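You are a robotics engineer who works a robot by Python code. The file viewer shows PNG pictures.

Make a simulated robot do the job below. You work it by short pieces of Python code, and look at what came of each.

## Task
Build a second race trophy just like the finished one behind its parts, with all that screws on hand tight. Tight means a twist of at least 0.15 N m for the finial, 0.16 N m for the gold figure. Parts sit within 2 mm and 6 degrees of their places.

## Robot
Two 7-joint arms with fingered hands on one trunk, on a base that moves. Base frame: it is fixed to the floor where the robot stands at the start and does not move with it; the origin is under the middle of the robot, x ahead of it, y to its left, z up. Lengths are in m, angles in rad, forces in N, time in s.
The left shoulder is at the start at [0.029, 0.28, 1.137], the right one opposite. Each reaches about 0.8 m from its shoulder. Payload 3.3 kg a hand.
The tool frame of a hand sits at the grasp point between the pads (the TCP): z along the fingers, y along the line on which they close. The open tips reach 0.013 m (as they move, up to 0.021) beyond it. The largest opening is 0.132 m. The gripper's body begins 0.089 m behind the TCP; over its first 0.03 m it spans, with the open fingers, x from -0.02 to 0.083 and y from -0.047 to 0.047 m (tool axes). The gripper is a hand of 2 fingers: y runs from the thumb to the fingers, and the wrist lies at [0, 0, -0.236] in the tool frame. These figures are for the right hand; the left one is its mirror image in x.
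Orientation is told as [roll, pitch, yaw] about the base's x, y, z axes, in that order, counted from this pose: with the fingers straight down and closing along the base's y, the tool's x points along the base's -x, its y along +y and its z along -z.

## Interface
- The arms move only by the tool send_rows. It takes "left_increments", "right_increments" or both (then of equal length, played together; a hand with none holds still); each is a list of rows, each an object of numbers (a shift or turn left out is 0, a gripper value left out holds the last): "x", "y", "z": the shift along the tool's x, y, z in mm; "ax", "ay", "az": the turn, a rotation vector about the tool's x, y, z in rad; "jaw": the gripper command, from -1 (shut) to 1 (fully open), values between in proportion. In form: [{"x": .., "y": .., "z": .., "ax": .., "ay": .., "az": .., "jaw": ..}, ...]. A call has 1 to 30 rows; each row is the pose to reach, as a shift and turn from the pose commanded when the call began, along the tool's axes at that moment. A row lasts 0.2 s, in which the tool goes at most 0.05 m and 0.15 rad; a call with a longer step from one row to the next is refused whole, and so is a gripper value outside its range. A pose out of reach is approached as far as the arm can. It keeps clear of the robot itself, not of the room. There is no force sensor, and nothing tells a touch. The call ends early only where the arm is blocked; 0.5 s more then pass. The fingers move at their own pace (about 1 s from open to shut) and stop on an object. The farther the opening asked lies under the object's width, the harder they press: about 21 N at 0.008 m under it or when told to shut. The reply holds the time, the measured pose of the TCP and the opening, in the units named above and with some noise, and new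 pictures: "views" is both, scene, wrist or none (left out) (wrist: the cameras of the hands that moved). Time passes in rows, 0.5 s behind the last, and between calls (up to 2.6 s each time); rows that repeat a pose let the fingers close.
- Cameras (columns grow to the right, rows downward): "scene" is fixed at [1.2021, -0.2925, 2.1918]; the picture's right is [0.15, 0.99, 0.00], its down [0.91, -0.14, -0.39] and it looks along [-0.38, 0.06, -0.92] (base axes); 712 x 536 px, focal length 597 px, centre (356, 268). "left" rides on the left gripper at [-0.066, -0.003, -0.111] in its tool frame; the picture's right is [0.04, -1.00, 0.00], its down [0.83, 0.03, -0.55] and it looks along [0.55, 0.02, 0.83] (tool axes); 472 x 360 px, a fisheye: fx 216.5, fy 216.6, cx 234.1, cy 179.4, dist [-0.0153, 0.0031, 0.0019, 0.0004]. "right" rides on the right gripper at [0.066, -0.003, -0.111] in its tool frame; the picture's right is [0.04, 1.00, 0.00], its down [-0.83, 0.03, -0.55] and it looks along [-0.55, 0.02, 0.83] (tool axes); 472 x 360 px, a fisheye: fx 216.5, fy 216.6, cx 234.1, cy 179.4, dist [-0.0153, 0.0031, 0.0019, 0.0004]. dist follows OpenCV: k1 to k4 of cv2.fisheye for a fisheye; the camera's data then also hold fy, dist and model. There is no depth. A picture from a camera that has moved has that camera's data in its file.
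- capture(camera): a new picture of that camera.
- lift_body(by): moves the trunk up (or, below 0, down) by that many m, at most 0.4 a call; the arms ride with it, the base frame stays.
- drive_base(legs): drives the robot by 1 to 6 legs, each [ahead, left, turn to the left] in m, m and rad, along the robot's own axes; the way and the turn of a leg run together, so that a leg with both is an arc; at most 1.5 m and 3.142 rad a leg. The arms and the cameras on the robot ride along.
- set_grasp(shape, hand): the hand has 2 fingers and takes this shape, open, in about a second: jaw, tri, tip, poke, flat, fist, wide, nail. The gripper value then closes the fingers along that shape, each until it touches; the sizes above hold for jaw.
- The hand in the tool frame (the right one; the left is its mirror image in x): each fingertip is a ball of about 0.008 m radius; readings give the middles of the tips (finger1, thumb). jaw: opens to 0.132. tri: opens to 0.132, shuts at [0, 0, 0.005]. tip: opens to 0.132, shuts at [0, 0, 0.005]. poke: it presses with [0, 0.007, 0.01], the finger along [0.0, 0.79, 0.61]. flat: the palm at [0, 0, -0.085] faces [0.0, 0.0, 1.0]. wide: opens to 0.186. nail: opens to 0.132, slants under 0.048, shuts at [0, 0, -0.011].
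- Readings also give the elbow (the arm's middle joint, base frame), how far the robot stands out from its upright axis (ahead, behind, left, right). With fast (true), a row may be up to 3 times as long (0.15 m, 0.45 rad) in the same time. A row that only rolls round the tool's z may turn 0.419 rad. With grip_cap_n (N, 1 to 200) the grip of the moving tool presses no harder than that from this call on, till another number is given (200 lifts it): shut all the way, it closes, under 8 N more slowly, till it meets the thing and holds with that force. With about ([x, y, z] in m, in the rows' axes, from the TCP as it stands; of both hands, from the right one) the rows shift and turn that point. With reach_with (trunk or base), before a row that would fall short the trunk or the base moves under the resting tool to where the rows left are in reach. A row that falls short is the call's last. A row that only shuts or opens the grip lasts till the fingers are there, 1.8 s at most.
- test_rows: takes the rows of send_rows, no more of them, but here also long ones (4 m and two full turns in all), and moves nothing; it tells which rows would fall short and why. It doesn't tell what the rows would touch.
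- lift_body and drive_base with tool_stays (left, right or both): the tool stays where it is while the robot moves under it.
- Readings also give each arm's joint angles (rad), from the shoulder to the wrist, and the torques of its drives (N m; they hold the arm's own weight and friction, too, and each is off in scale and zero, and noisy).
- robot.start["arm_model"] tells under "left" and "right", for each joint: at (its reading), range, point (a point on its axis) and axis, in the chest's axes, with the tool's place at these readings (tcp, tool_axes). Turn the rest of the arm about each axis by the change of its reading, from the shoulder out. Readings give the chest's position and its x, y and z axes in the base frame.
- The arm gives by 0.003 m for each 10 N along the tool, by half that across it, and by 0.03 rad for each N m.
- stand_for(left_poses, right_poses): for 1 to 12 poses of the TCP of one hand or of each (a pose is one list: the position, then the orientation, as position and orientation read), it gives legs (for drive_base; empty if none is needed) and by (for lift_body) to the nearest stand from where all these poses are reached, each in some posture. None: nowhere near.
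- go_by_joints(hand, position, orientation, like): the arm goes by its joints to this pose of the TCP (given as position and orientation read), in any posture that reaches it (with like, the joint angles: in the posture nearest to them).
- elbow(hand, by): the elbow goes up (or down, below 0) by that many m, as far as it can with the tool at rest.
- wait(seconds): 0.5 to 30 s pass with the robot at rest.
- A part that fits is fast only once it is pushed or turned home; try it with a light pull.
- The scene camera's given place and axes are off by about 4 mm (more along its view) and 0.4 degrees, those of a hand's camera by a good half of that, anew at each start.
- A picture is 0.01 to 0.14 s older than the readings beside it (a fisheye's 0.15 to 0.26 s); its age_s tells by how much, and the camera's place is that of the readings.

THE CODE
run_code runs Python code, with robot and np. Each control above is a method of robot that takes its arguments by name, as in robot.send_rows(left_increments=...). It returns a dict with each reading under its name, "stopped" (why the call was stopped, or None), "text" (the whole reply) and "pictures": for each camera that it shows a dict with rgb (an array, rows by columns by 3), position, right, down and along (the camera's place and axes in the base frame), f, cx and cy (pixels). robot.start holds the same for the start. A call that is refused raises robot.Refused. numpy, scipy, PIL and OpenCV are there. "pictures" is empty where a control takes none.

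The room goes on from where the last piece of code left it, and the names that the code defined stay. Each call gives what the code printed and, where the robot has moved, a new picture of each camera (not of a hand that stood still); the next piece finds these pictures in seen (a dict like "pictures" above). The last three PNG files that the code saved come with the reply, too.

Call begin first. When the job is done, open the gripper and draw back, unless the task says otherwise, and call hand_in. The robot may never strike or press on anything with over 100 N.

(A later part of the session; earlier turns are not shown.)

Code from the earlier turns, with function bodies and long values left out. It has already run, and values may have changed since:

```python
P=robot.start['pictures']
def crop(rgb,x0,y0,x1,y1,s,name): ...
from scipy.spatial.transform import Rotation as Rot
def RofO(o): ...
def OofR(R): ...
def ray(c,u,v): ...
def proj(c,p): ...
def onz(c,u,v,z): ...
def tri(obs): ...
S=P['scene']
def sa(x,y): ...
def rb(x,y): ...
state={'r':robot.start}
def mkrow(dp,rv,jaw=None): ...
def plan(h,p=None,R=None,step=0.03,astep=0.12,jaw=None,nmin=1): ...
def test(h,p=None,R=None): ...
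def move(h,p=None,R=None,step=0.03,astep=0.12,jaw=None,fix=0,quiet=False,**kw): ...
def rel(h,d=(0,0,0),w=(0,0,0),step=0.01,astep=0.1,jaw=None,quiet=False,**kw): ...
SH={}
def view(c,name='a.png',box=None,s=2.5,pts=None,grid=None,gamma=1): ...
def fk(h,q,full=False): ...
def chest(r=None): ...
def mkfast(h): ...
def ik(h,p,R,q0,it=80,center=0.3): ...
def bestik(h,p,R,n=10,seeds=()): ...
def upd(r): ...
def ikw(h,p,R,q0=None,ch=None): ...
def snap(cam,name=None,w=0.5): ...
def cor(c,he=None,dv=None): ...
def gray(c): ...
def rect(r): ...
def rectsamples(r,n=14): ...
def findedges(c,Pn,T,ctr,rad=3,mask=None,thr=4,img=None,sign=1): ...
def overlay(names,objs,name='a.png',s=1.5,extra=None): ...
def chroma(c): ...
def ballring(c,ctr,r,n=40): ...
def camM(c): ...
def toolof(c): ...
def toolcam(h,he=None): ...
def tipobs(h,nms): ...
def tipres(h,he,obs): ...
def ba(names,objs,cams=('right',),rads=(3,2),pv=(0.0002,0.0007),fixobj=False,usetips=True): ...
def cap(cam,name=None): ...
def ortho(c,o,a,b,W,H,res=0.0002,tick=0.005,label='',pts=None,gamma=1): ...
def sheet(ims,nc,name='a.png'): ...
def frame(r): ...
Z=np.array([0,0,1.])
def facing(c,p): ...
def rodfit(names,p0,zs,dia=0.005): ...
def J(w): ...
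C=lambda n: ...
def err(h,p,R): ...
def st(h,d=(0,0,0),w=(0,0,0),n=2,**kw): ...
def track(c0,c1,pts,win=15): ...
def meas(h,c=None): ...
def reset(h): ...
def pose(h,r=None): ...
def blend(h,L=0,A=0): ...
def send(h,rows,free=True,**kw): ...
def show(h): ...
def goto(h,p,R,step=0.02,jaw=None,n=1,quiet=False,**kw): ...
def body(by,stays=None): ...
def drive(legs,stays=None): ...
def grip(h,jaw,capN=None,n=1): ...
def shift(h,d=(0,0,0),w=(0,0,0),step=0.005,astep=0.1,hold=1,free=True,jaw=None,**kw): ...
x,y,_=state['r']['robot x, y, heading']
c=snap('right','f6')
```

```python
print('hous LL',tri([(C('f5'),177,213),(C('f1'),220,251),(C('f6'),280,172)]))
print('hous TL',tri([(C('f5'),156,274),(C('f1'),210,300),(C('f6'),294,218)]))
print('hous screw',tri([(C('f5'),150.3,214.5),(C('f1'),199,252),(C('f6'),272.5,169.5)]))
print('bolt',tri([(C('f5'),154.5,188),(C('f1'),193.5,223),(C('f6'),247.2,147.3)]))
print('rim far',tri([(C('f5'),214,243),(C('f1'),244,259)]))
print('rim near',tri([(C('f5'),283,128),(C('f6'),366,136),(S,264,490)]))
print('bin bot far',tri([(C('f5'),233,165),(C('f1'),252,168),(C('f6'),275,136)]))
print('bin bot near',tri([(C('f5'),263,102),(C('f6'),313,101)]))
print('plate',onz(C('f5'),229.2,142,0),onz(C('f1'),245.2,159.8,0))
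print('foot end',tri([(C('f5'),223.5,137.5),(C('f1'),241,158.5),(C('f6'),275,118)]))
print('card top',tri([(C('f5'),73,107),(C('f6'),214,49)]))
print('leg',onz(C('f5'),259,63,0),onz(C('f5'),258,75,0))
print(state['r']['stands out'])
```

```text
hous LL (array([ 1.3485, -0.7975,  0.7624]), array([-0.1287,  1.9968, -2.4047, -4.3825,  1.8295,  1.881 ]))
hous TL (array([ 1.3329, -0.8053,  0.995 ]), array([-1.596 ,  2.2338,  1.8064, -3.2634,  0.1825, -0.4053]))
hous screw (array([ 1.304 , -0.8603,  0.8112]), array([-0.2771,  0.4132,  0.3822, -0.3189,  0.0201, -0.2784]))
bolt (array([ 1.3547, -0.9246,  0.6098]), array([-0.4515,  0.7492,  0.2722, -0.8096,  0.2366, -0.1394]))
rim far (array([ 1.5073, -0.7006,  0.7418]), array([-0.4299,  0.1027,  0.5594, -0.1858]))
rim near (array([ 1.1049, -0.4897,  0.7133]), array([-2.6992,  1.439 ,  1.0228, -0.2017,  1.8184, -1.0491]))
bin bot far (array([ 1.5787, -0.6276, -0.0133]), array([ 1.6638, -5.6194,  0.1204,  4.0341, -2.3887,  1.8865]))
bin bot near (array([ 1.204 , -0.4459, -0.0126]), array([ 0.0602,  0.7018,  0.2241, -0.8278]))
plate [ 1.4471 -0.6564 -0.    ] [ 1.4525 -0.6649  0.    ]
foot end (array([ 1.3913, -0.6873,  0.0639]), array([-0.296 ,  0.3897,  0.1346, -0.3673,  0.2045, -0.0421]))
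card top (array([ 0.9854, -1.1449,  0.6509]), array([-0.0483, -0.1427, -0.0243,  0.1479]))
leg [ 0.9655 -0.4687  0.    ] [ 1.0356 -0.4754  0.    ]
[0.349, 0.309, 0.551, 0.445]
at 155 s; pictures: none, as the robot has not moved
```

```python
drive([[-0.62,-0.06,0],[0,0,-np.pi/3]])
def Rz(a): return Rot.from_rotvec([0,0,a]).as_matrix()
def Rv(v): return Rot.from_rotvec(v).as_matrix()
def basep():
    x,y,hd=state['r']['robot x, y, heading']; return np.array([x,y,0]),hd
bp,hd=basep()
# left tool: camera (-x tool) toward world direction (-0.3,-0.95); finger plane nearly along x
def RL(camdir,tilt=(0,0)):
    a=np.arctan2(camdir[1],camdir[0]); R=RofO([0,0,a]); t=np.array([tilt[0],tilt[1],0.])
    return Rv(np.cross(Z,t))@R      # wrist leans toward tilt direction
Rd=RL((-0.25,-0.97),(-0.22,-0.13)); print(Rd)
stand=np.array([0.97,-0.86,0]); cRl=Rz(-np.pi/3)
for zc in(0.72,0.75):
  for tgt in([1.44,-0.66,0.012],[1.49,-0.66,0.012],[1.33,-0.65,0.012],[1.44,-0.66,0.12]):
    for q0 in([-0.5,0.5,0,0.8,0,0,0],[0.2,0.3,1.5,0.8,-.5,0,1.5],[0,0.7,-1.5,0.8,0,0,-1.5]):
        q,e,m,el=ikw('left',tgt,Rd,np.array(q0,float),(stand+[0,0,zc],cRl)); print(zc,tgt,np.round(q,2),round(e,3),round(m,2),np.round(el,2))
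```

```text
base [0.0457, -0.9591, -1.041] chest [0.0521, -0.9648, 1.4478]
[[ 0.2298  0.9486  0.2176]
 [ 0.9567 -0.2613  0.1286]
 [ 0.1788  0.1786 -0.9675]]
0.72 [1.44, -0.66, 0.012] [-0.43  0.2   0.34  1.08 -0.08 -0.67  0.62] 0.0 0.6 [ 1.23 -0.62  0.45]
0.72 [1.44, -0.66, 0.012] [-0.42  0.17  0.39  1.08 -0.07 -0.67  0.55] 0.0 0.57 [ 1.23 -0.63  0.45]
0.72 [1.44, -0.66, 0.012] [ 0.58  0.64 -2.57  1.09 -0.01 -0.44 -3.  ] 0.065 0.0 [ 1.42 -0.75  0.5 ]
0.72 [1.49, -0.66, 0.012] [-0.3   0.29  0.4   0.9  -0.16 -0.64  0.59] 0.0 0.69 [ 1.28 -0.64  0.45]
0.72 [1.49, -0.66, 0.012] [-0.3   0.28  0.42  0.9  -0.16 -0.64  0.57] 0.0 0.68 [ 1.27 -0.64  0.45]
0.72 [1.49, -0.66, 0.012] [ 0.57  0.66 -2.57  0.92  0.02 -0.26 -3.  ] 0.071 0.0 [ 1.42 -0.74  0.51]
0.72 [1.33, -0.65, 0.012] [-0.65  0.14  0.04  1.26  0.15 -0.62  0.76] 0.0 0.5 [ 1.18 -0.58  0.47]
0.72 [1.33, -0.65, 0.012] [-0.64  0.08  0.12  1.26  0.15 -0.61  0.66] 0.0 0.48 [ 1.17 -0.59  0.47]
0.72 [1.33, -0.65, 0.012] [ 0.47  0.52 -2.57  1.26 -0.09 -0.75 -3.  ] 0.011 0.0 [ 1.39 -0.75  0.48]
0.72 [1.44, -0.66, 0.12] [-0.65  0.09  0.58  1.71 -0.32 -1.05  0.67] 0.0 0.49 [ 1.18 -0.58  0.47]
0.72 [1.44, -0.66, 0.12] [-0.64  0.07  0.59  1.71 -0.32 -1.05  0.64] 0.0 0.47 [ 1.18 -0.58  0.47]
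0.72 [1.44, -0.66, 0.12] [ 1.    1.01 -2.57  1.74 -0.03 -0.65 -3.  ] 0.196 0.0 [ 1.49 -0.73  0.61]
0.75 [1.44, -0.66, 0.012] [-0.3   0.22  0.31  0.8  -0.05 -0.51  0.59] 0.0 0.62 [ 1.26 -0.65  0.47]
0.75 [1.44, -0.66, 0.012] [-0.29  0.19  0.38  0.8  -0.04 -0.52  0.5 ] 0.0 0.59 [ 1.25 -0.65  0.47]
0.75 [1.44, -0.66, 0.012] [ 0.43  0.53 -2.57  0.8  -0.02 -0.31 -3.  ] 0.029 0.0 [ 1.38 -0.74  0.51]
0.75 [1.49, -0.66, 0.012] [-0.12  0.32  0.36  0.52 -0.11 -0.43  0.52] 0.0 0.49 [ 1.31 -0.68  0.48]
0.75 [1.49, -0.66, 0.012] [-0.12  0.32  0.39  0.52 -0.1  -0.44  0.49] 0.0 0.49 [ 1.31 -0.68  0.48]
0.75 [1.49, -0.66, 0.012] [ 0.37  0.53 -2.57  0.53  0.02 -0.09 -3.  ] 0.023 0.0 [ 1.37 -0.73  0.5 ]
0.75 [1.33, -0.65, 0.012] [-0.53  0.12  0.04  1.02  0.15 -0.5   0.75] 0.0 0.53 [ 1.19 -0.61  0.49]
0.75 [1.33, -0.65, 0.012] [-0.52  0.06  0.16  1.02  0.14 -0.49  0.62] 0.0 0.46 [ 1.18 -0.62  0.48]
0.75 [1.33, -0.65, 0.012] [ 0.38  0.43 -2.57  1.03 -0.1  -0.63 -2.98] 0.0 0.0 [ 1.36 -0.75  0.49]
0.75 [1.44, -0.66, 0.12] [-0.61  0.12  0.5   1.56 -0.22 -0.96  0.63] 0.0 0.52 [ 1.19 -0.59  0.5 ]
0.75 [1.44, -0.66, 0.12] [-0.6   0.1   0.52  1.56 -0.21 -0.96  0.59] 0.0 0.5 [ 1.19 -0.59  0.5 ]
0.75 [1.44, -0.66, 0.12] [ 0.89  0.89 -2.57  1.59 -0.01 -0.62 -3.  ] 0.166 0.0 [ 1.48 -0.74  0.61]
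at 162 s; pictures: scene, right, left
```

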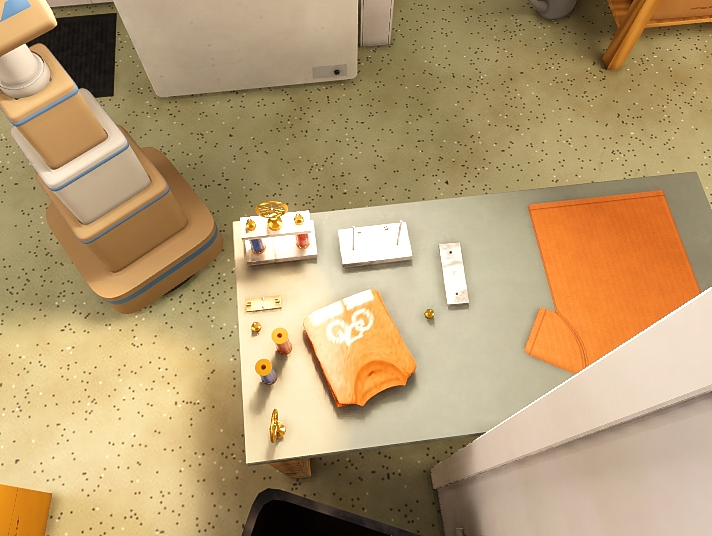

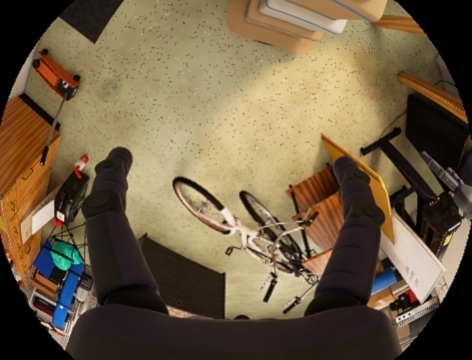

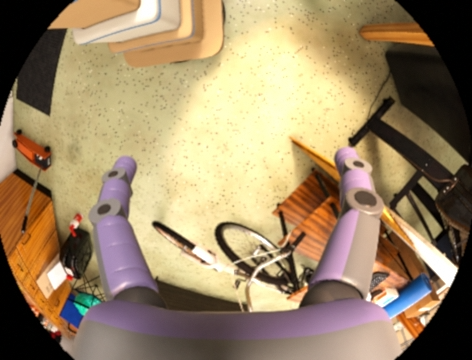

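```python
drive([[0.18,0,0]])
bp,hd=basep(); off=bp-stand; print(off)
cz=chest()[0][2]
tgt=np.array([1.40,-0.68,cz-0.745])+off
q,e,m,el=ikw('left',tgt,Rd,np.array([-0.3,0.1,0.7,0.7,-0.1,-0.5,0.3])); print(q,e,m,el-off)
r=upd(robot.go_by_joints(hand='left',position=[float(v) for v in tgt],orientation=[float(v) for v in OofR(Rd)],like=[float(v) for v in q])); reset('left'); show('left')
print(np.array(r['left_elbow'])-off,r['stands out'],r['chest position'])
```

```text
base [0.1399, -1.1187, -1.035] chest [0.1476, -1.1248, 1.4483]
[-0.8303 -0.2584  0.    ]
[-0.3267  0.0997  0.3006  0.8767  0.0732 -0.5219  0.4935] 2.7261537192109583e-16 0.5011720563735624 [ 1.2251 -0.657   1.165 ]
left t 168.8 est [ 0.5702 -0.9394  0.7022] [ 0.184  0.175 -1.805] meas-est [0. 0. 0.] [0. 0. 0.] w 0.132 q [-0.32  0.1   0.32  0.87  0.06 -0.51  0.48]
[ 1.2224 -0.6601  1.1677] [0.335, 0.297, 0.524, 0.445] [0.1435, -1.1203, 1.4485]
at 169 s; pictures: scene, right, left
```

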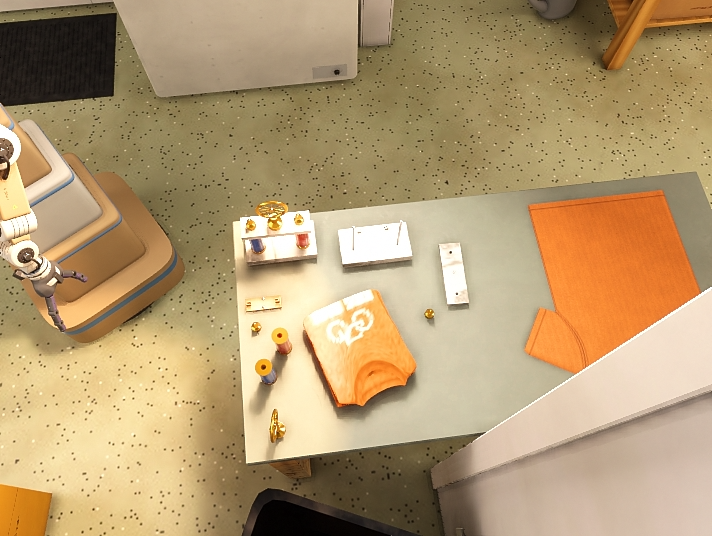

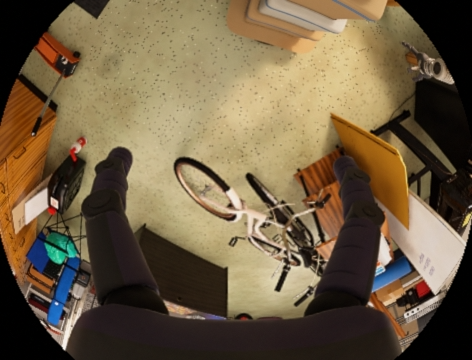

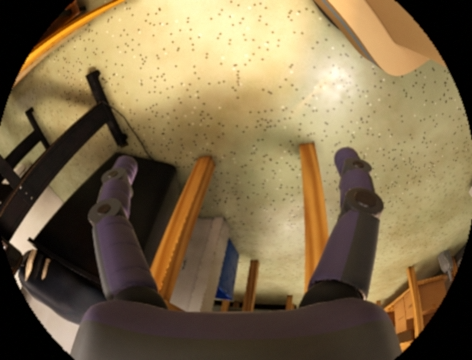

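```python
for by in(-0.3,-0.2,-0.1):
    r=body(by); bp,hd=basep()
    print(Rz(-hd)@(chest()[0]-bp),Rot.from_matrix(Rz(-hd)@chest()[1]).as_rotvec(),r['trunk travel left (down, up)'],r['stands out'],'elbow',np.array(r['left_elbow'])-(bp-stand)); show('left'); show('right')
```

```text
chest [0.1488, -1.1266, 1.1485]
[0.0119 0.0036 1.1485] [-0.0003  0.0418  0.    ] [-0.43, 0.331] [0.335, 0.297, 0.524, 0.446] elbow [ 1.2165 -0.665   0.8694]
left t 173.1 est [ 0.5692 -0.9381  0.4029] [ 0.181  0.181 -1.805] meas-est [0. 0. 0.] [0. 0. 0.] w 0.132 q [-0.29  0.06  0.39  0.88  0.07 -0.51  0.4 ]
right t 173.1 est [ 0.1477 -1.4733  1.0003] [ 0.003 -0.099 -0.834] meas-est [0. 0. 0.] [0. 0. 0.] w 0.131 q [ 2.19  0.49 -1.55  2.24 -1.46  0.48  1.59]
chest [0.1614, -1.1477, 0.9491]
[0.0365 0.0037 0.9491] [-0.0003  0.1639 -0.    ] [-0.23, 0.531] [0.351, 0.297, 0.524, 0.453] elbow [ 1.22   -0.6738  0.6676]
left t 176.2 est [ 0.5691 -0.9383  0.2042] [ 0.181  0.18  -1.805] meas-est [0. 0. 0.] [0. 0. 0.] w 0.132 q [-0.22  0.04  0.44  0.92  0.04 -0.48  0.37]
right t 176.2 est [ 0.1477 -1.4723  0.8002] [ 0.004 -0.1   -0.834] meas-est [0. 0. 0.] [0. 0. 0.] w 0.131 q [ 2.32  0.49 -1.47  2.35 -1.46  0.53  1.72]
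chest [0.1721, -1.1664, 0.8466]
[0.058  0.0033 0.8466] [-0.0003  0.2679  0.    ] [-0.13, 0.631] [0.374, 0.297, 0.524, 0.457] elbow [ 1.2191 -0.6844  0.5688]
left t 178.0 est [ 0.5684 -0.9388  0.1042] [ 0.179  0.181 -1.805] meas-est [0. 0. 0.] [0. 0. 0.] w 0.132 q [-0.17  0.03  0.47  0.95  0.02 -0.47  0.36]
right t 178.0 est [ 0.1476 -1.4735  0.7007] [ 0.002 -0.099 -0.837] meas-est [0. 0. 0.] [0. 0. 0.] w 0.131 q [ 2.42  0.49 -1.39  2.44 -1.46  0.58  1.83]
at 178 s; pictures: scene, right, left
```

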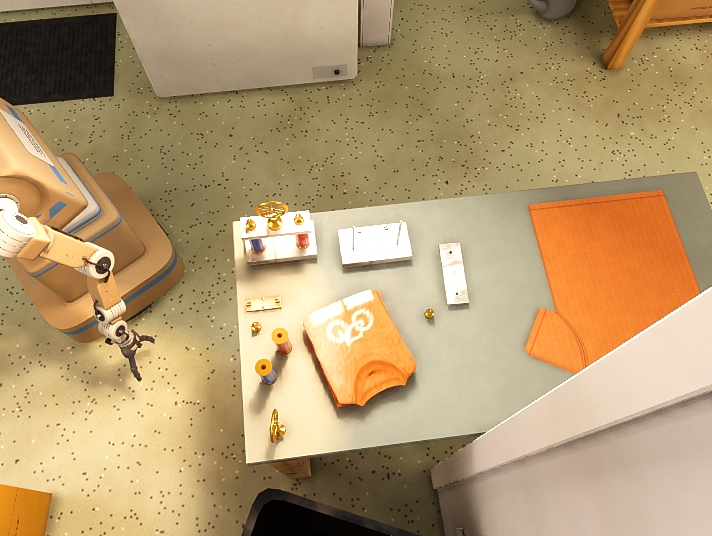

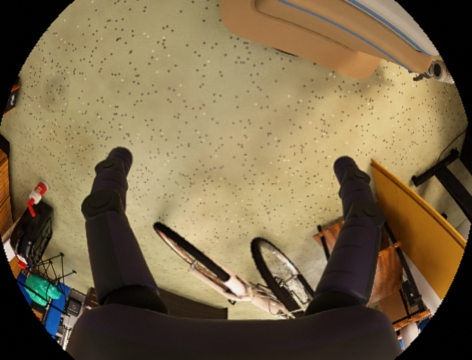

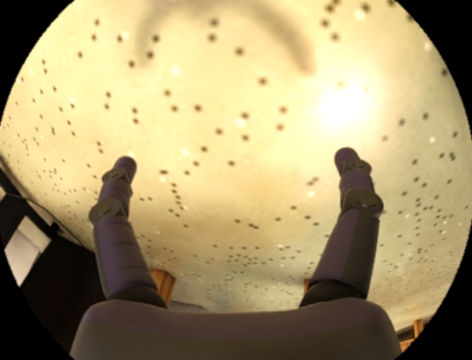

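```python
print('328',tri([(S,378,33),(P['left'],284,237)]))
bp,hd=basep(); Hd=Rz(hd)
move('right',bp+Hd@np.array([0.16,-0.55,0])+[0,0,0.52],Hd@RofO([0,0,-0.5]))
stand=np.array([0.87,-0.83,0]); off=bp-stand
Rd=RL((-0.25,-0.97),(-0.25,-0.03))
move('left',np.array([1.43,-0.66,0.13])+off,Rd,jaw=J(0.02))
r=body(-0.115,'left'); bp,hd=basep()
print(Rz(-hd)@(chest()[0]-bp),Rot.from_matrix(Rz(-hd)@chest()[1]).as_rotvec(),r['trunk travel left (down, up)'],r['stands out'],'elbow',np.array(r['left_elbow'])-off); show('left'); show('right')
for t in([1.43,-0.66,0.012],[1.47,-0.66,0.012],[1.50,-0.66,0.012],[1.3,-0.66,0.012]):
    print(t,test('left',np.array(t)+off,Rd)); q,e,m,el=ikw('left',np.array(t)+off,Rd); print(np.round(q,2),e,el-off)
```

```text
328 (array([ 0.0923, -0.0676,  1.0364]), array([ 0.0914, -0.4782,  0.0704, -0.3179]))
!! right hand out of reach, approached as far as the arm can row 1 (row 1: joint 4 at its end (1 is at the shoulder); short by 0.005 m and 0.0 rad)
STOPPED: short
right t 179.4 est [ 0.1274 -1.4762  0.6901] [ 0.007 -0.093 -0.873] meas-est [0. 0. 0.] [0. 0. 0.] w 0.131 q [ 2.63  0.56 -1.69  2.52 -1.19  0.54  1.86]
left t 180.9 est [ 0.7002 -0.9485  0.1302] [ 0.235  0.09  -1.814] meas-est [ 0.4 -0.2  0.1] [-1. -0. -2.] w 0.0577 q [ 0.    0.3   0.6   0.74 -0.27 -0.45  0.42]
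chest [0.1871, -1.1927, 0.7347]
[0.0883 0.0028 0.7347] [-0.0007  0.4211 -0.0001] [-0.015, 0.746] [0.363, 0.297, 0.606, 0.47] elbow [ 1.1528 -0.6128  0.4828]
left t 183.3 est [ 0.7007 -0.9487  0.1308] [ 0.236  0.089 -1.816] meas-est [0. 0. 0.] [0. 0. 0.] w 0.019 q [-0.19  0.17  0.84  1.53 -0.66 -0.83  0.72]
right t 183.3 est [ 0.1287 -1.4797  0.5429] [ 0.026  0.041 -0.873] meas-est [0. 0. 0.] [0. 0. 0.] w 0.131 q [ 2.88  0.51 -1.98  2.52 -0.93  0.53  1.86]
[1.43, -0.66, 0.012] every row is in reach
left fingertips at the last pose, as now bent (base frame): [[0.719, -0.952, 0.009], [0.684, -0.942, 0.001]]
[ 0.08  0.3   0.57  0.76 -0.28 -0.4   0.47] 3.2183632371978815e-16 [ 1.2188 -0.6649  0.4612]
[1.47, -0.66, 0.012] every row is in reach
left fingertips at the last pose, as now bent (base frame): [[0.759, -0.952, 0.009], [0.724, -0.942, 0.001]]
[ 0.25  0.41  0.61  0.47 -0.3  -0.33  0.37] 2.6954387504664755e-13 [ 1.2699 -0.6893  0.4671]
[1.5, -0.66, 0.012] left hand would fall short: row 5 (row 5: the arm is stretched; short by 0.01 m and 0.0 rad; no clear posture reaches the last pose from here; it does with the base 0.141 m ahead and 0.141 to the left; with reach_with the robot looks for a place from which the rows are in reach)
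left fingertips at the last pose, as now bent (base frame): [[0.789, -0.952, 0.009], [0.754, -0.942, 0.001]]
[ 0.52  0.35  1.58  0.38 -0.   -0.5  -0.8 ] 0.008257765434383986 [ 1.2903 -0.731   0.4656]
[1.3, -0.66, 0.012] every row is in reach
left fingertips at the last pose, as now bent (base frame): [[0.589, -0.952, 0.008], [0.554, -0.942, 0.001]]
[-0.23  0.14  0.24  1.12 -0.04 -0.38  0.7 ] 2.8400807153347525e-16 [ 1.1305 -0.6192  0.4825]
at 183 s; pictures: scene, right, left
```

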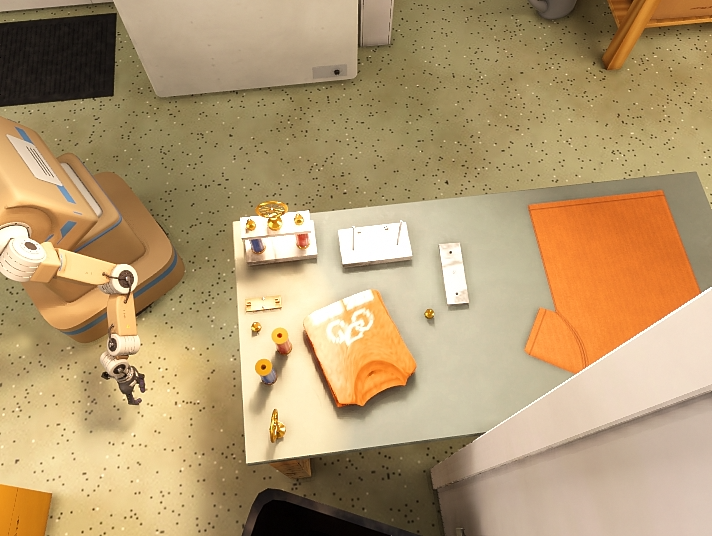

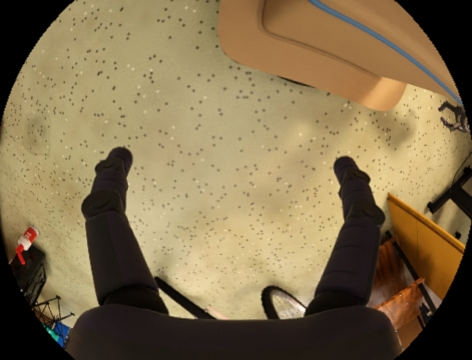

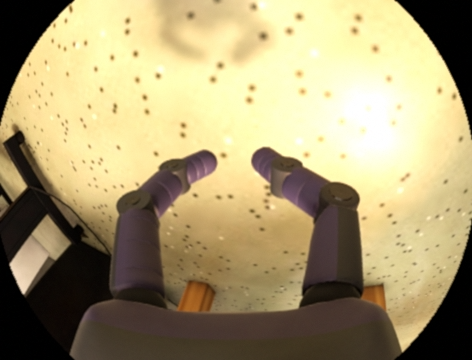

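```python
bp,hd=basep(); Hd=Rz(hd)
move('right',bp+Hd@np.array([0.33,-0.30,0])+[0,0,0.40],Hd@RofO([0,0,0.0]))
move('right',bp+Hd@np.array([0.25,-0.50,0])+[0,0,0.38],Hd@RofO([0,0,0.0]))
print(state['r']['stands out'],state['r']['right_elbow'])
r=upd(robot.set_grasp(shape='nail',hand='left')); print(r['left_fingertips'],r['left_gripper_width'])
ims=[]
for w in(0.06,0.048,0.038,0.028,0.015,0.0):
    grip('left',J(w),5,n=2); ims.append(view(snap('left'),None,(80,100,390,330),1.6))
sheet(ims,3)
```

```text
!! right hand out of reach, approached as far as the arm can row 1 (row 1: joint 1, 4 at its end (1 is at the shoulder); short by 0.02 m and 0.017 rad)
STOPPED: short
right t 183.7 est [ 0.1252 -1.4839  0.5349] [ 0.02   0.051 -0.882] meas-est [0. 0. 0.] [0. 0. 0.] w 0.131 q [ 2.97  0.47 -2.13  2.51 -0.82  0.51  1.83]
!! right hand out of reach, approached as far as the arm can row 1 (row 1: joint 1, 4 at its end (1 is at the shoulder); short by 0.028 m and 0.017 rad)
STOPPED: short
right t 184.3 est [ 0.1247 -1.485   0.5347] [ 0.021  0.05  -0.882] meas-est [0. 0. 0.] [0. 0. 0.] w 0.131 q [ 2.96  0.47 -2.13  2.52 -0.82  0.5   1.83]
[0.367, 0.297, 0.606, 0.463] [-0.056, -1.5482, 0.9355]
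[[-0.0003, 0.0728, 0.0064], [0.0004, -0.0725, 0.0051]] 0.1232
width 0.0612 [[0.0001, 0.035, -0.0031], [0.0008, -0.0372, -0.0006]]
width 0.0487 [[-0.0004, 0.0322, -0.0114], [0.0, -0.0334, -0.0114]]
width 0.0391 [[0.0001, 0.0265, -0.01], [0.0, -0.0286, -0.0117]]
width 0.0293 [[0.0008, 0.0224, -0.0107], [-0.0001, -0.0231, -0.0127]]
width 0.0157 [[-0.0002, 0.0153, -0.0106], [0.0, -0.0165, -0.0108]]
width 0.0 [[-0.0005, 0.0057, -0.0112], [-0.0001, -0.0067, -0.0121]]
at 197 s; pictures: scene, right, left, a.png
```

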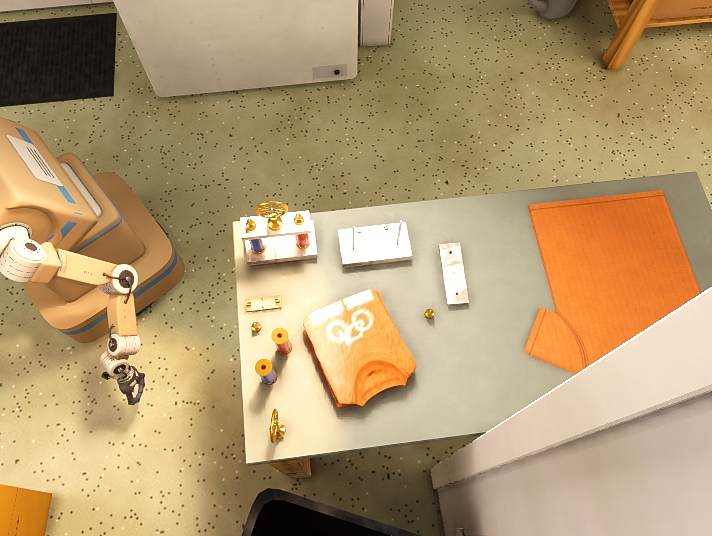

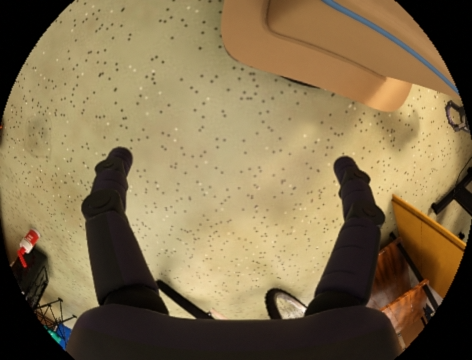

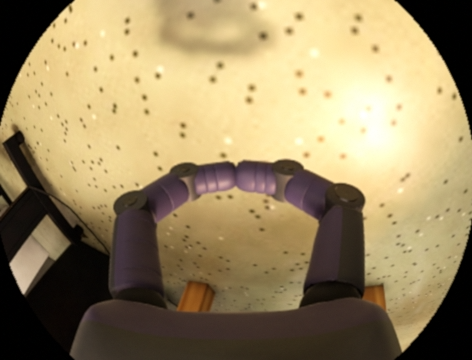

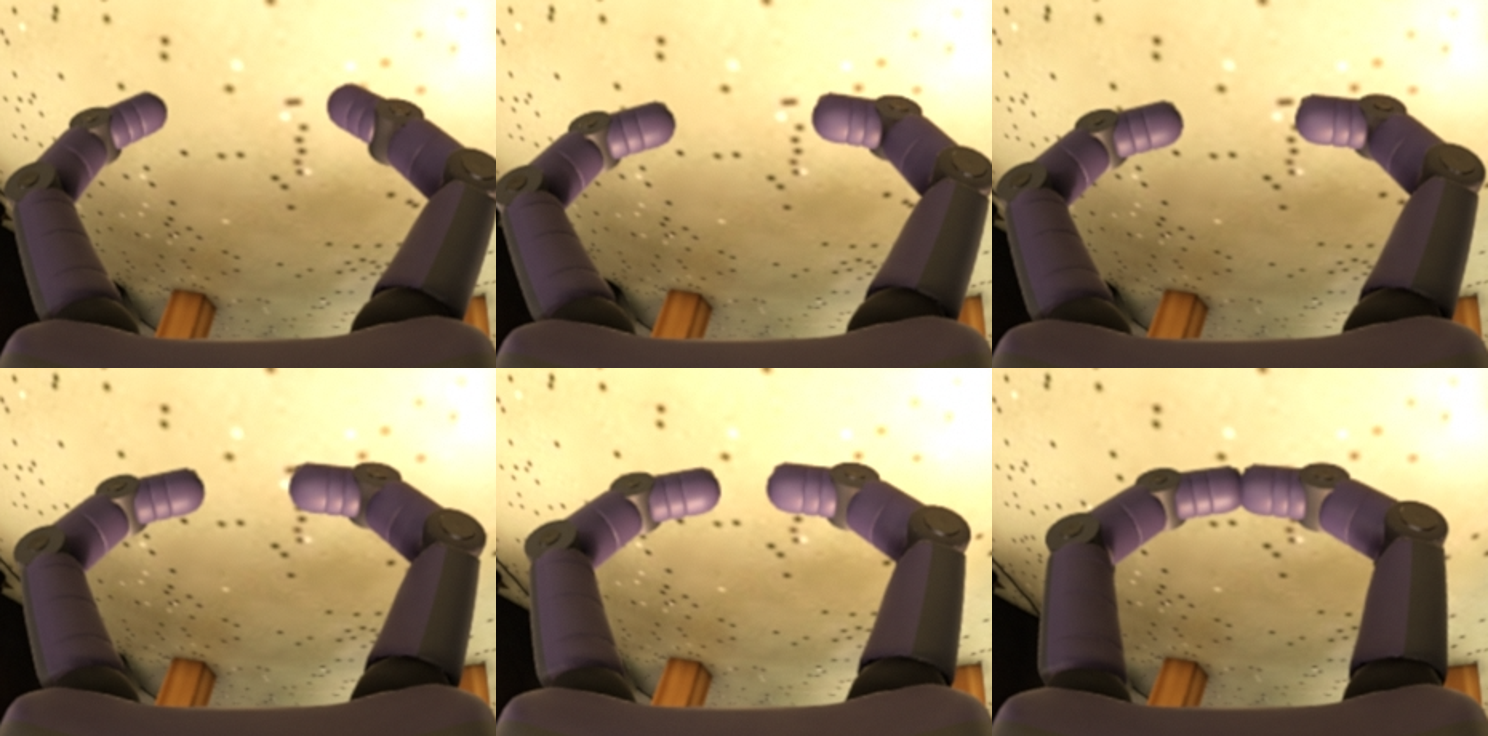

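```python
def gobj(h,p,R,q):
    r=upd(robot.go_by_joints(hand=h,position=[float(v) for v in p],orientation=[float(v) for v in OofR(R)],like=[float(v) for v in q])); reset(h); show(h); return r
bp,hd=basep(); Hd=Rz(hd)
pR=bp+Hd@np.array([0.20,-0.66,0])+[0,0,0.33]; RR=Hd@RofO([-0.15,0,0])
q,e,m,el=ikw('right',pR,RR,np.array([1.2,1.0,-1.6,1.4,-1.0,-0.1,0.5])); print(q,e,m,el)
r=gobj('right',pR,RR,q); print(r['stands out'],r['chest position'])
r=upd(robot.set_grasp(shape='jaw',hand='left')); grip('left',J(0.004),10,n=2); reset('left'); show('left')
```

```text
[ 1.008   1.8817 -1.4508  1.7496 -0.6974 -0.0246 -0.055 ] 3.024145429566091e-16 0.6839665862693185 [-0.3055 -1.4688  0.7798]
right t 200.8 est [-0.3261 -1.627   0.3295] [-0.145 -0.001 -1.037] meas-est [0. 0. 0.] [0. 0. 0.] w 0.131 q [ 0.96  1.89 -1.43  1.76 -0.68 -0.02 -0.04]
[0.28, 0.297, 0.606, 0.748] [0.1859, -1.1922, 0.7335]
width 0.0172 [[-0.0003, 0.0098, 0.0049], [0.0003, -0.0239, 0.0053]]
left t 208.2 est [ 0.7006 -0.9483  0.1306] [ 0.236  0.091 -1.817] meas-est [0. 0. 0.] [0. 0. 0.] w 0.0172 q [-0.19  0.17  0.85  1.53 -0.66 -0.83  0.72]
at 208 s; pictures: scene, right, left
```

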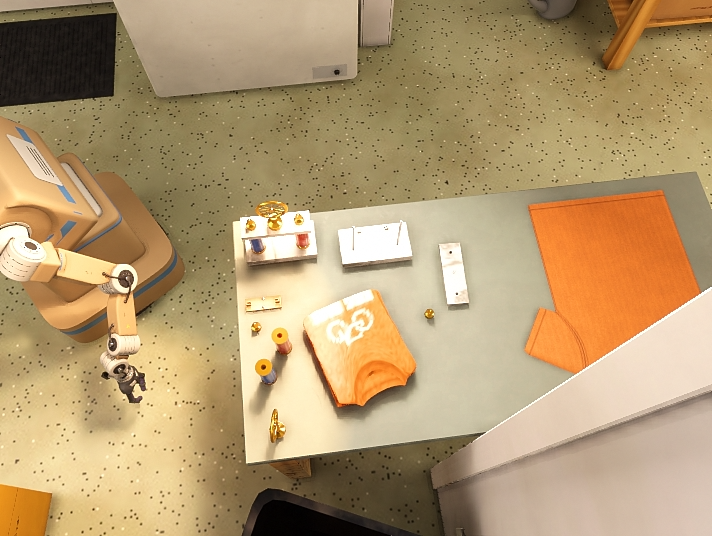

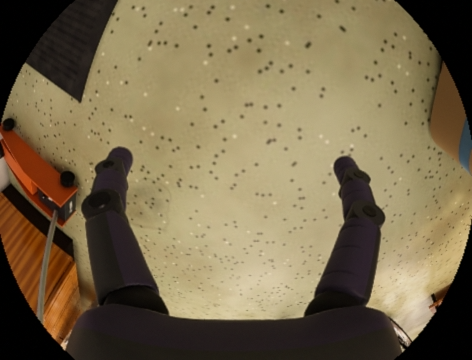

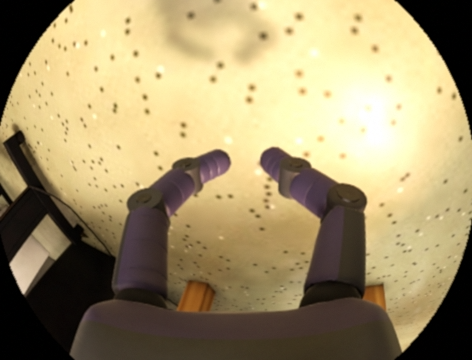

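```python
def driveto(x,y,hdg=None,**kw):
    bp,hd=basep(); d=Rz(-hd)@(np.array([x,y,0])-bp); t=0 if hdg is None else hdg-hd
    legs=[[float(d[0]),float(d[1]),0.]]+([[0.,0.,float(t)]] if abs(t)>0.004 else [])
    return drive(legs,**kw)
driveto(0.45,-0.89,-np.pi/3)
driveto(0.70,-0.85)
show('left'); print(state['r']['left_elbow'],state['r']['left_fingertips'])
c=cap('left','g0'); view(c,'a.png',grid=20,gamma=0.7)
c=cap('scene'); view(c,'b.png',(0,250,360,536),3)
```

```text
base [0.4543, -0.8906, -1.056] chest [0.4965, -0.9671, 0.7319]
base [0.6979, -0.8512, -1.055] chest [0.7407, -0.9257, 0.7316]
left t 214.2 est [ 1.2616 -0.691   0.1289] [ 0.236  0.09  -1.837] meas-est [0. 0. 0.] [0. 0. 0.] w 0.0055 q [-0.19  0.17  0.85  1.53 -0.66 -0.83  0.72]
[0.9825, -0.6398, 0.4808] [[-0.0003, 0.0098, 0.0049], [-0.0006, -0.0105, 0.0041]]
at 214 s; pictures: scene, right, left, a.png, b.png
```

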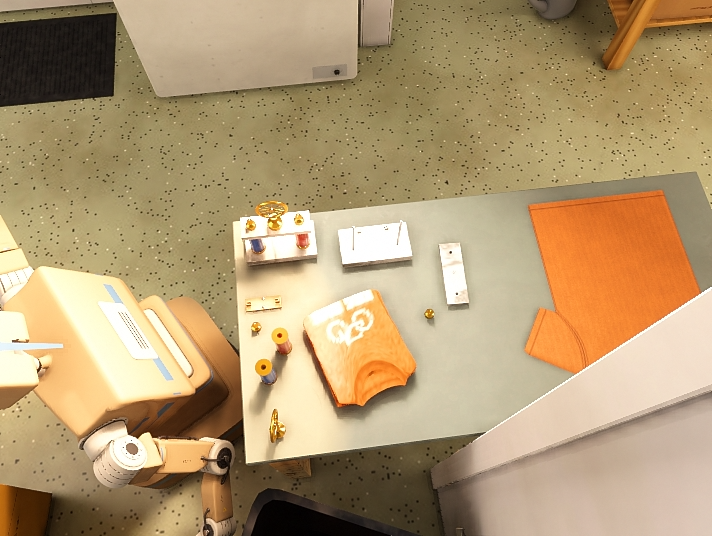

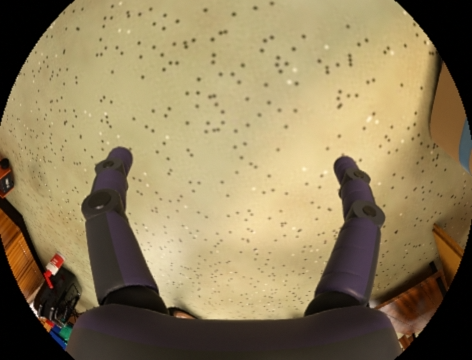

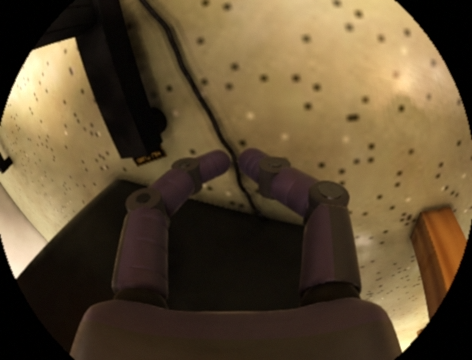

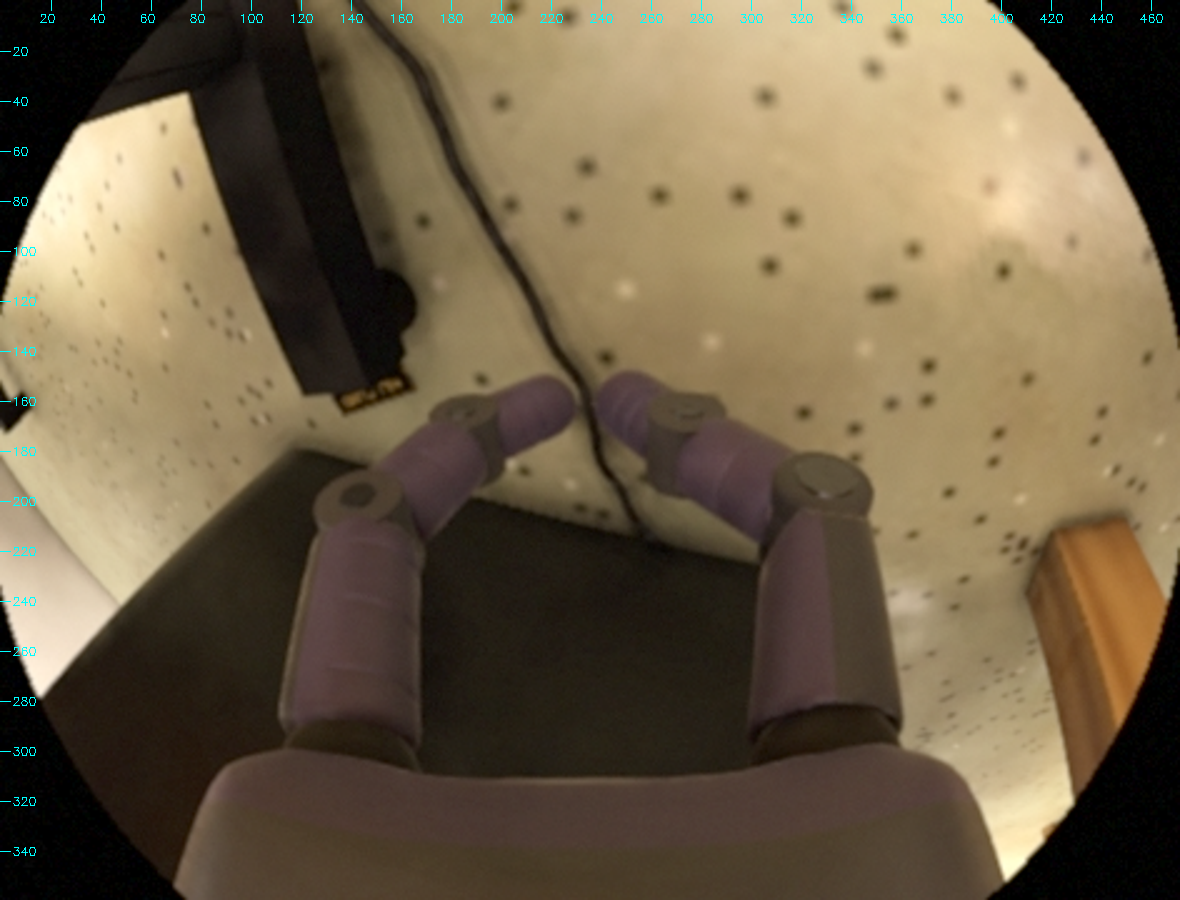

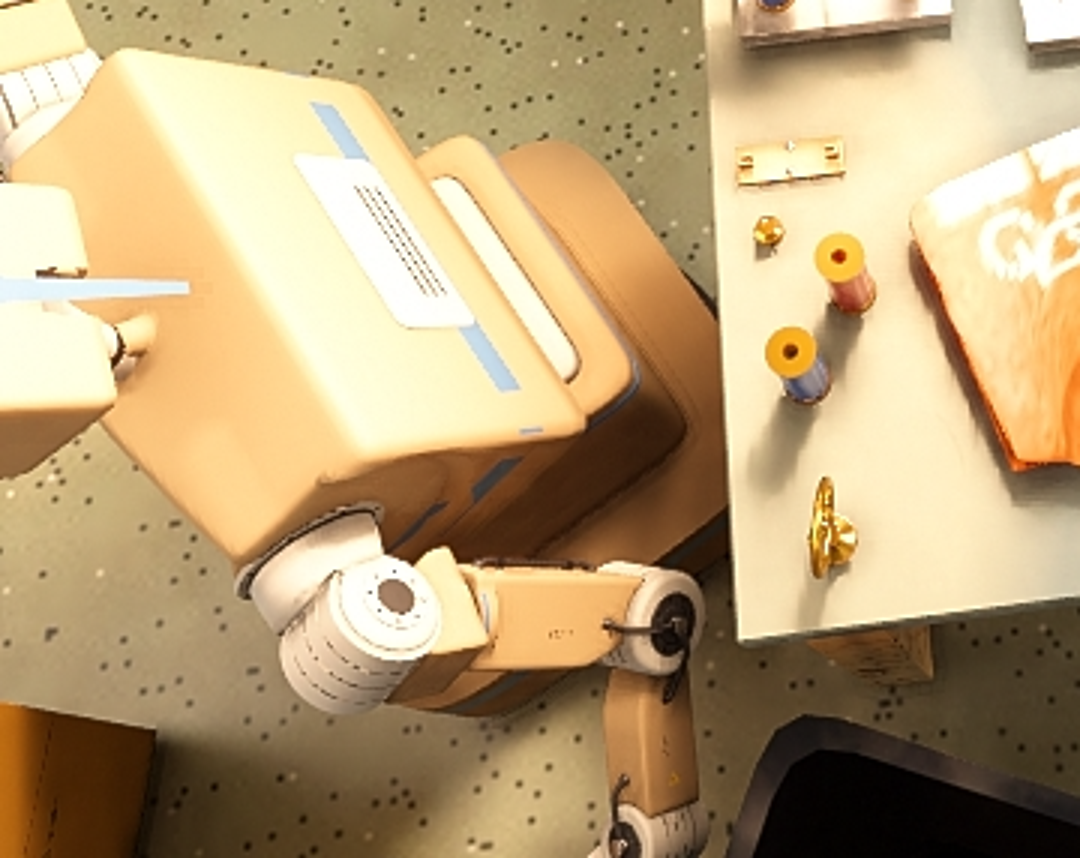

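```python
c=C('g0'); print([onz(c,*uv,0) for uv in[(118,179),(190,198),(256,215),(303,224)]]); print('plate',[onz(c,*uv,0.002) for uv in[(136,164),(165,155),(160,147)]])
driveto(0.79,-0.835)
c=cap('left','g1'); view(c,'a.png',grid=20,gamma=0.7); show('left')
```

```text
[array([ 1.5582, -0.6238,  0.    ]), array([ 1.4162, -0.5629,  0.    ]), array([ 1.315, -0.515, -0.   ]), array([ 1.2427, -0.4857,  0.    ])]
plate [array([ 1.4841, -0.6466,  0.002 ]), array([ 1.4164, -0.6501,  0.002 ]), array([ 1.4177, -0.6644,  0.002 ])]
base [0.7886, -0.8346, -1.057] chest [0.8335, -0.9114, 0.7323]
left t 216.1 est [ 1.3542 -0.6759  0.1294] [ 0.235  0.09  -1.838] meas-est [0. 0. 0.] [0. 0. 0.] w 0.0055 q [-0.19  0.17  0.85  1.53 -0.66 -0.83  0.72]
at 216 s; pictures: scene, right, left, a.png
```

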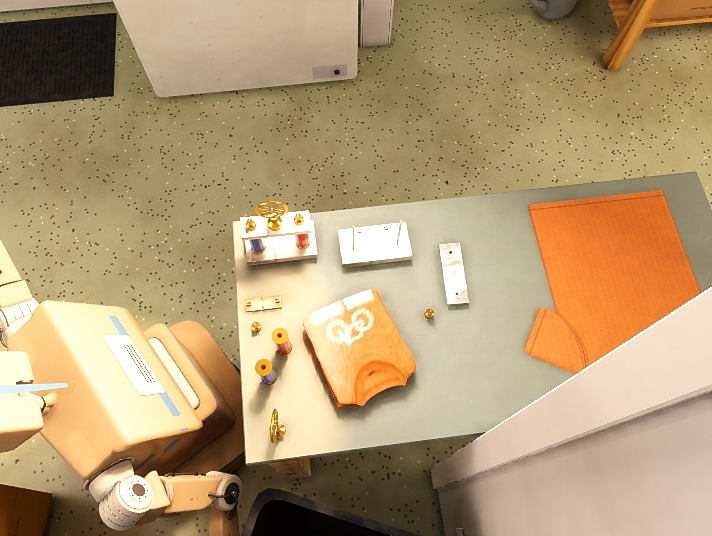

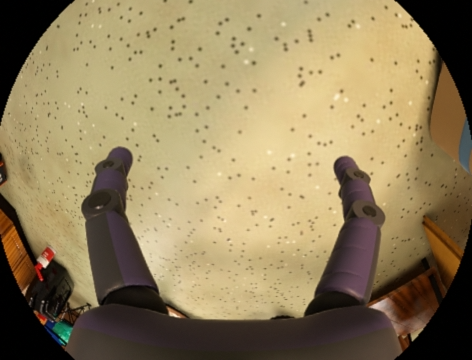

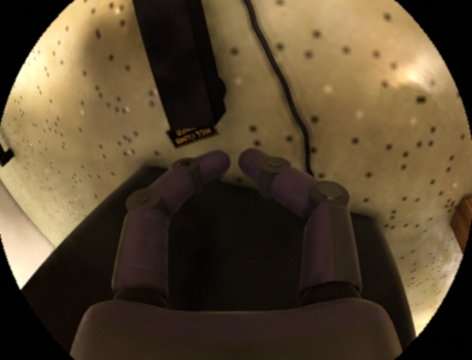

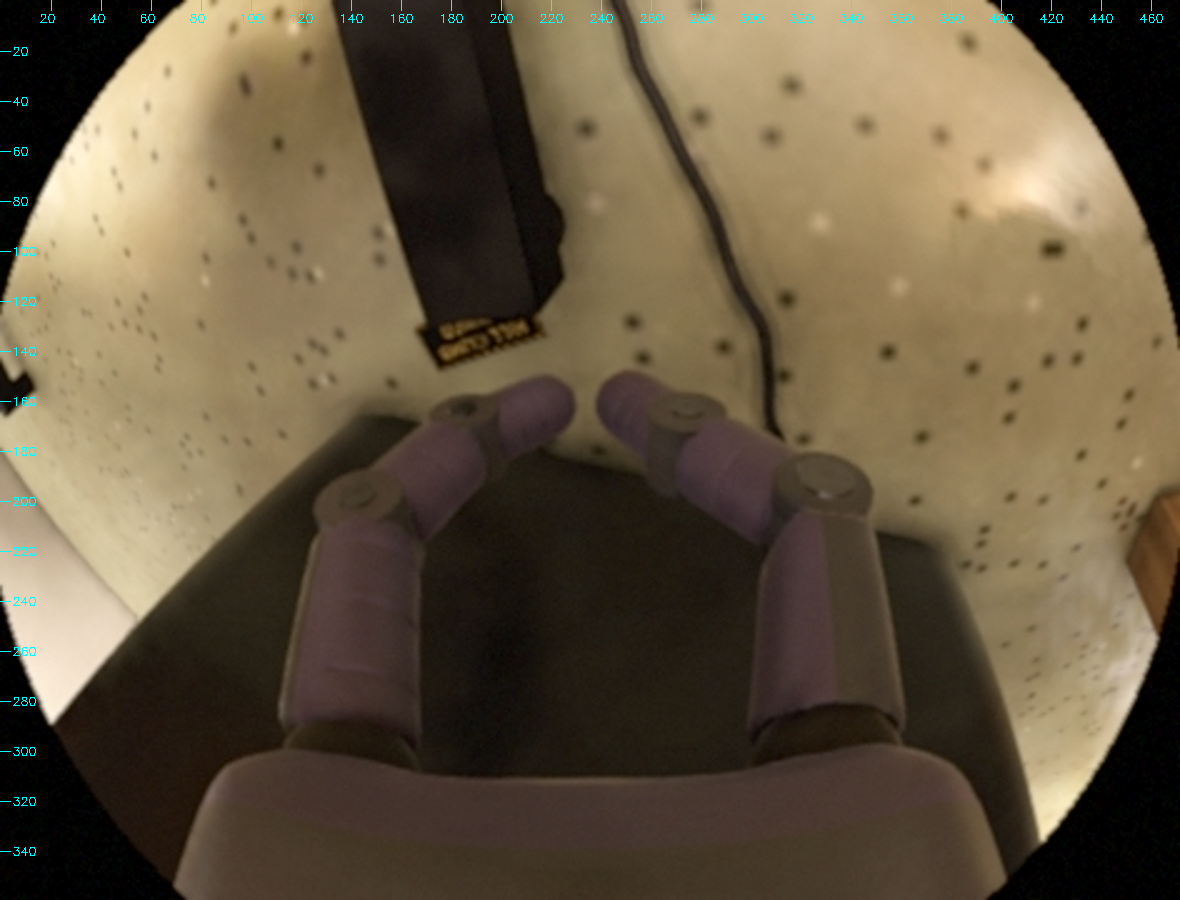

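```python
print('foot far top',tri([(C('g0'),120.5,157),(C('g1'),170.5,128)])); print('foot near top',tri([(C('g0'),144,153),(C('g1'),213,125)]))
c=C('g1'); pc=[onz(c,*uv,0.002) for uv in[(175,147),(218,133),(166,131)]]; print(pc)
print('bin',[onz(c,*uv,0) for uv in[(143,165),(218,180),(258,190),(370,216)]])
print('bin far edge',tri([(C('g0'),17,279),(C('g1'),20,289)]))
print('cable',[onz(c,*uv,0.002) for uv in[(250,10),(283,80),(305,135),(310,172)]])
sheet([ortho(SH[n],[1.40,-0.66,0.002],[0,-1,0],[1,0,0],0.3,0.3,0.0005,tick=0.02,gamma=0.6) for n in('g0','g1')],2)
```

```text
foot far top (array([ 1.4362, -0.6888,  0.0591]), array([ 0.0514,  0.0817, -0.0362, -0.0663]))
foot near top (array([ 1.3891, -0.6836,  0.0632]), array([ 1.3109,  2.4906, -0.9029, -2.0146]))
[array([ 1.4869, -0.6429,  0.002 ]), array([ 1.4169, -0.6482,  0.002 ]), array([ 1.4884, -0.6694,  0.002 ])]
bin [array([ 1.5665, -0.6252,  0.    ]), array([ 1.4462, -0.5759, -0.    ]), array([ 1.3924, -0.5496,  0.    ]), array([ 1.2243, -0.4703,  0.    ])]
bin far edge (array([ 1.6453, -0.6326,  0.2701]), array([-0.4253,  0.1504,  0.333 , -0.1289]))
cable [array([ 1.3347, -0.7748,  0.002 ]), array([ 1.3243, -0.6936,  0.002 ]), array([ 1.314 , -0.6253,  0.002 ]), array([ 1.3153, -0.5717,  0.002 ])]
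at 216 s; pictures: a.png
```

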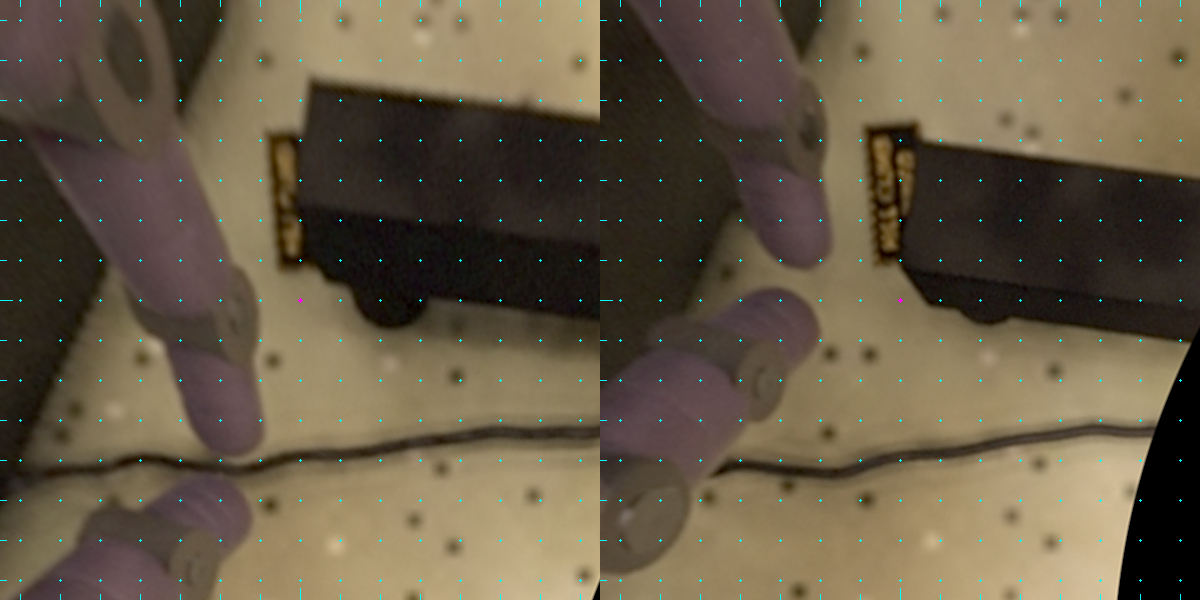

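```python
driveto(0.868,-0.832)
Rd=RL((-0.1,-1.0),(-0.22,-0.02))
goto('left',[1.4405,-0.657,0.10],Rd); print(state['r']['left_elbow'],state['r']['chest position'])
goto('left',[1.4405,-0.657,0.04],Rd,step=0.01); print(state['r']['left_elbow'],state['r']['left_fingertips'])
c=snap('left','g2'); th=c['tp']+c['tR']@np.array(state['r']['left_fingertips'][1]); print(th)
view(cor(c),'a.png',(100,0,380,240),4,grid=20,gamma=0.6,pts=pc+[np.r_[th[:2],0.002]])
```

```text
base [0.874, -0.8317, -1.055] chest [0.9133, -0.9084, 0.7318]
left t 219.2 est [ 1.4408 -0.6568  0.0998] [ 0.217  0.041 -1.667] meas-est [ 0.5  0.3 -0.4] [-1.  0. -2.] w 0.0055 q [-0.1   0.2   0.89  1.31 -0.62 -0.76  0.74]
[1.1723, -0.6357, 0.4713] [0.9129, -0.9083, 0.7318]
left t 221.5 est [ 1.4405 -0.6571  0.0398] [ 0.217  0.041 -1.667] meas-est [ 0.1 -0.3 -0.5] [-1. -0. -3.] w 0.0055 q [ 0.02  0.28  0.77  0.92 -0.43 -0.55  0.59]
[1.2098, -0.6619, 0.4641] [[-0.0003, 0.0098, 0.0049], [-0.0006, -0.0105, 0.0041]]
[ 1.4318 -0.6568  0.0332]
at 222 s; pictures: scene, right, left, a.png
```

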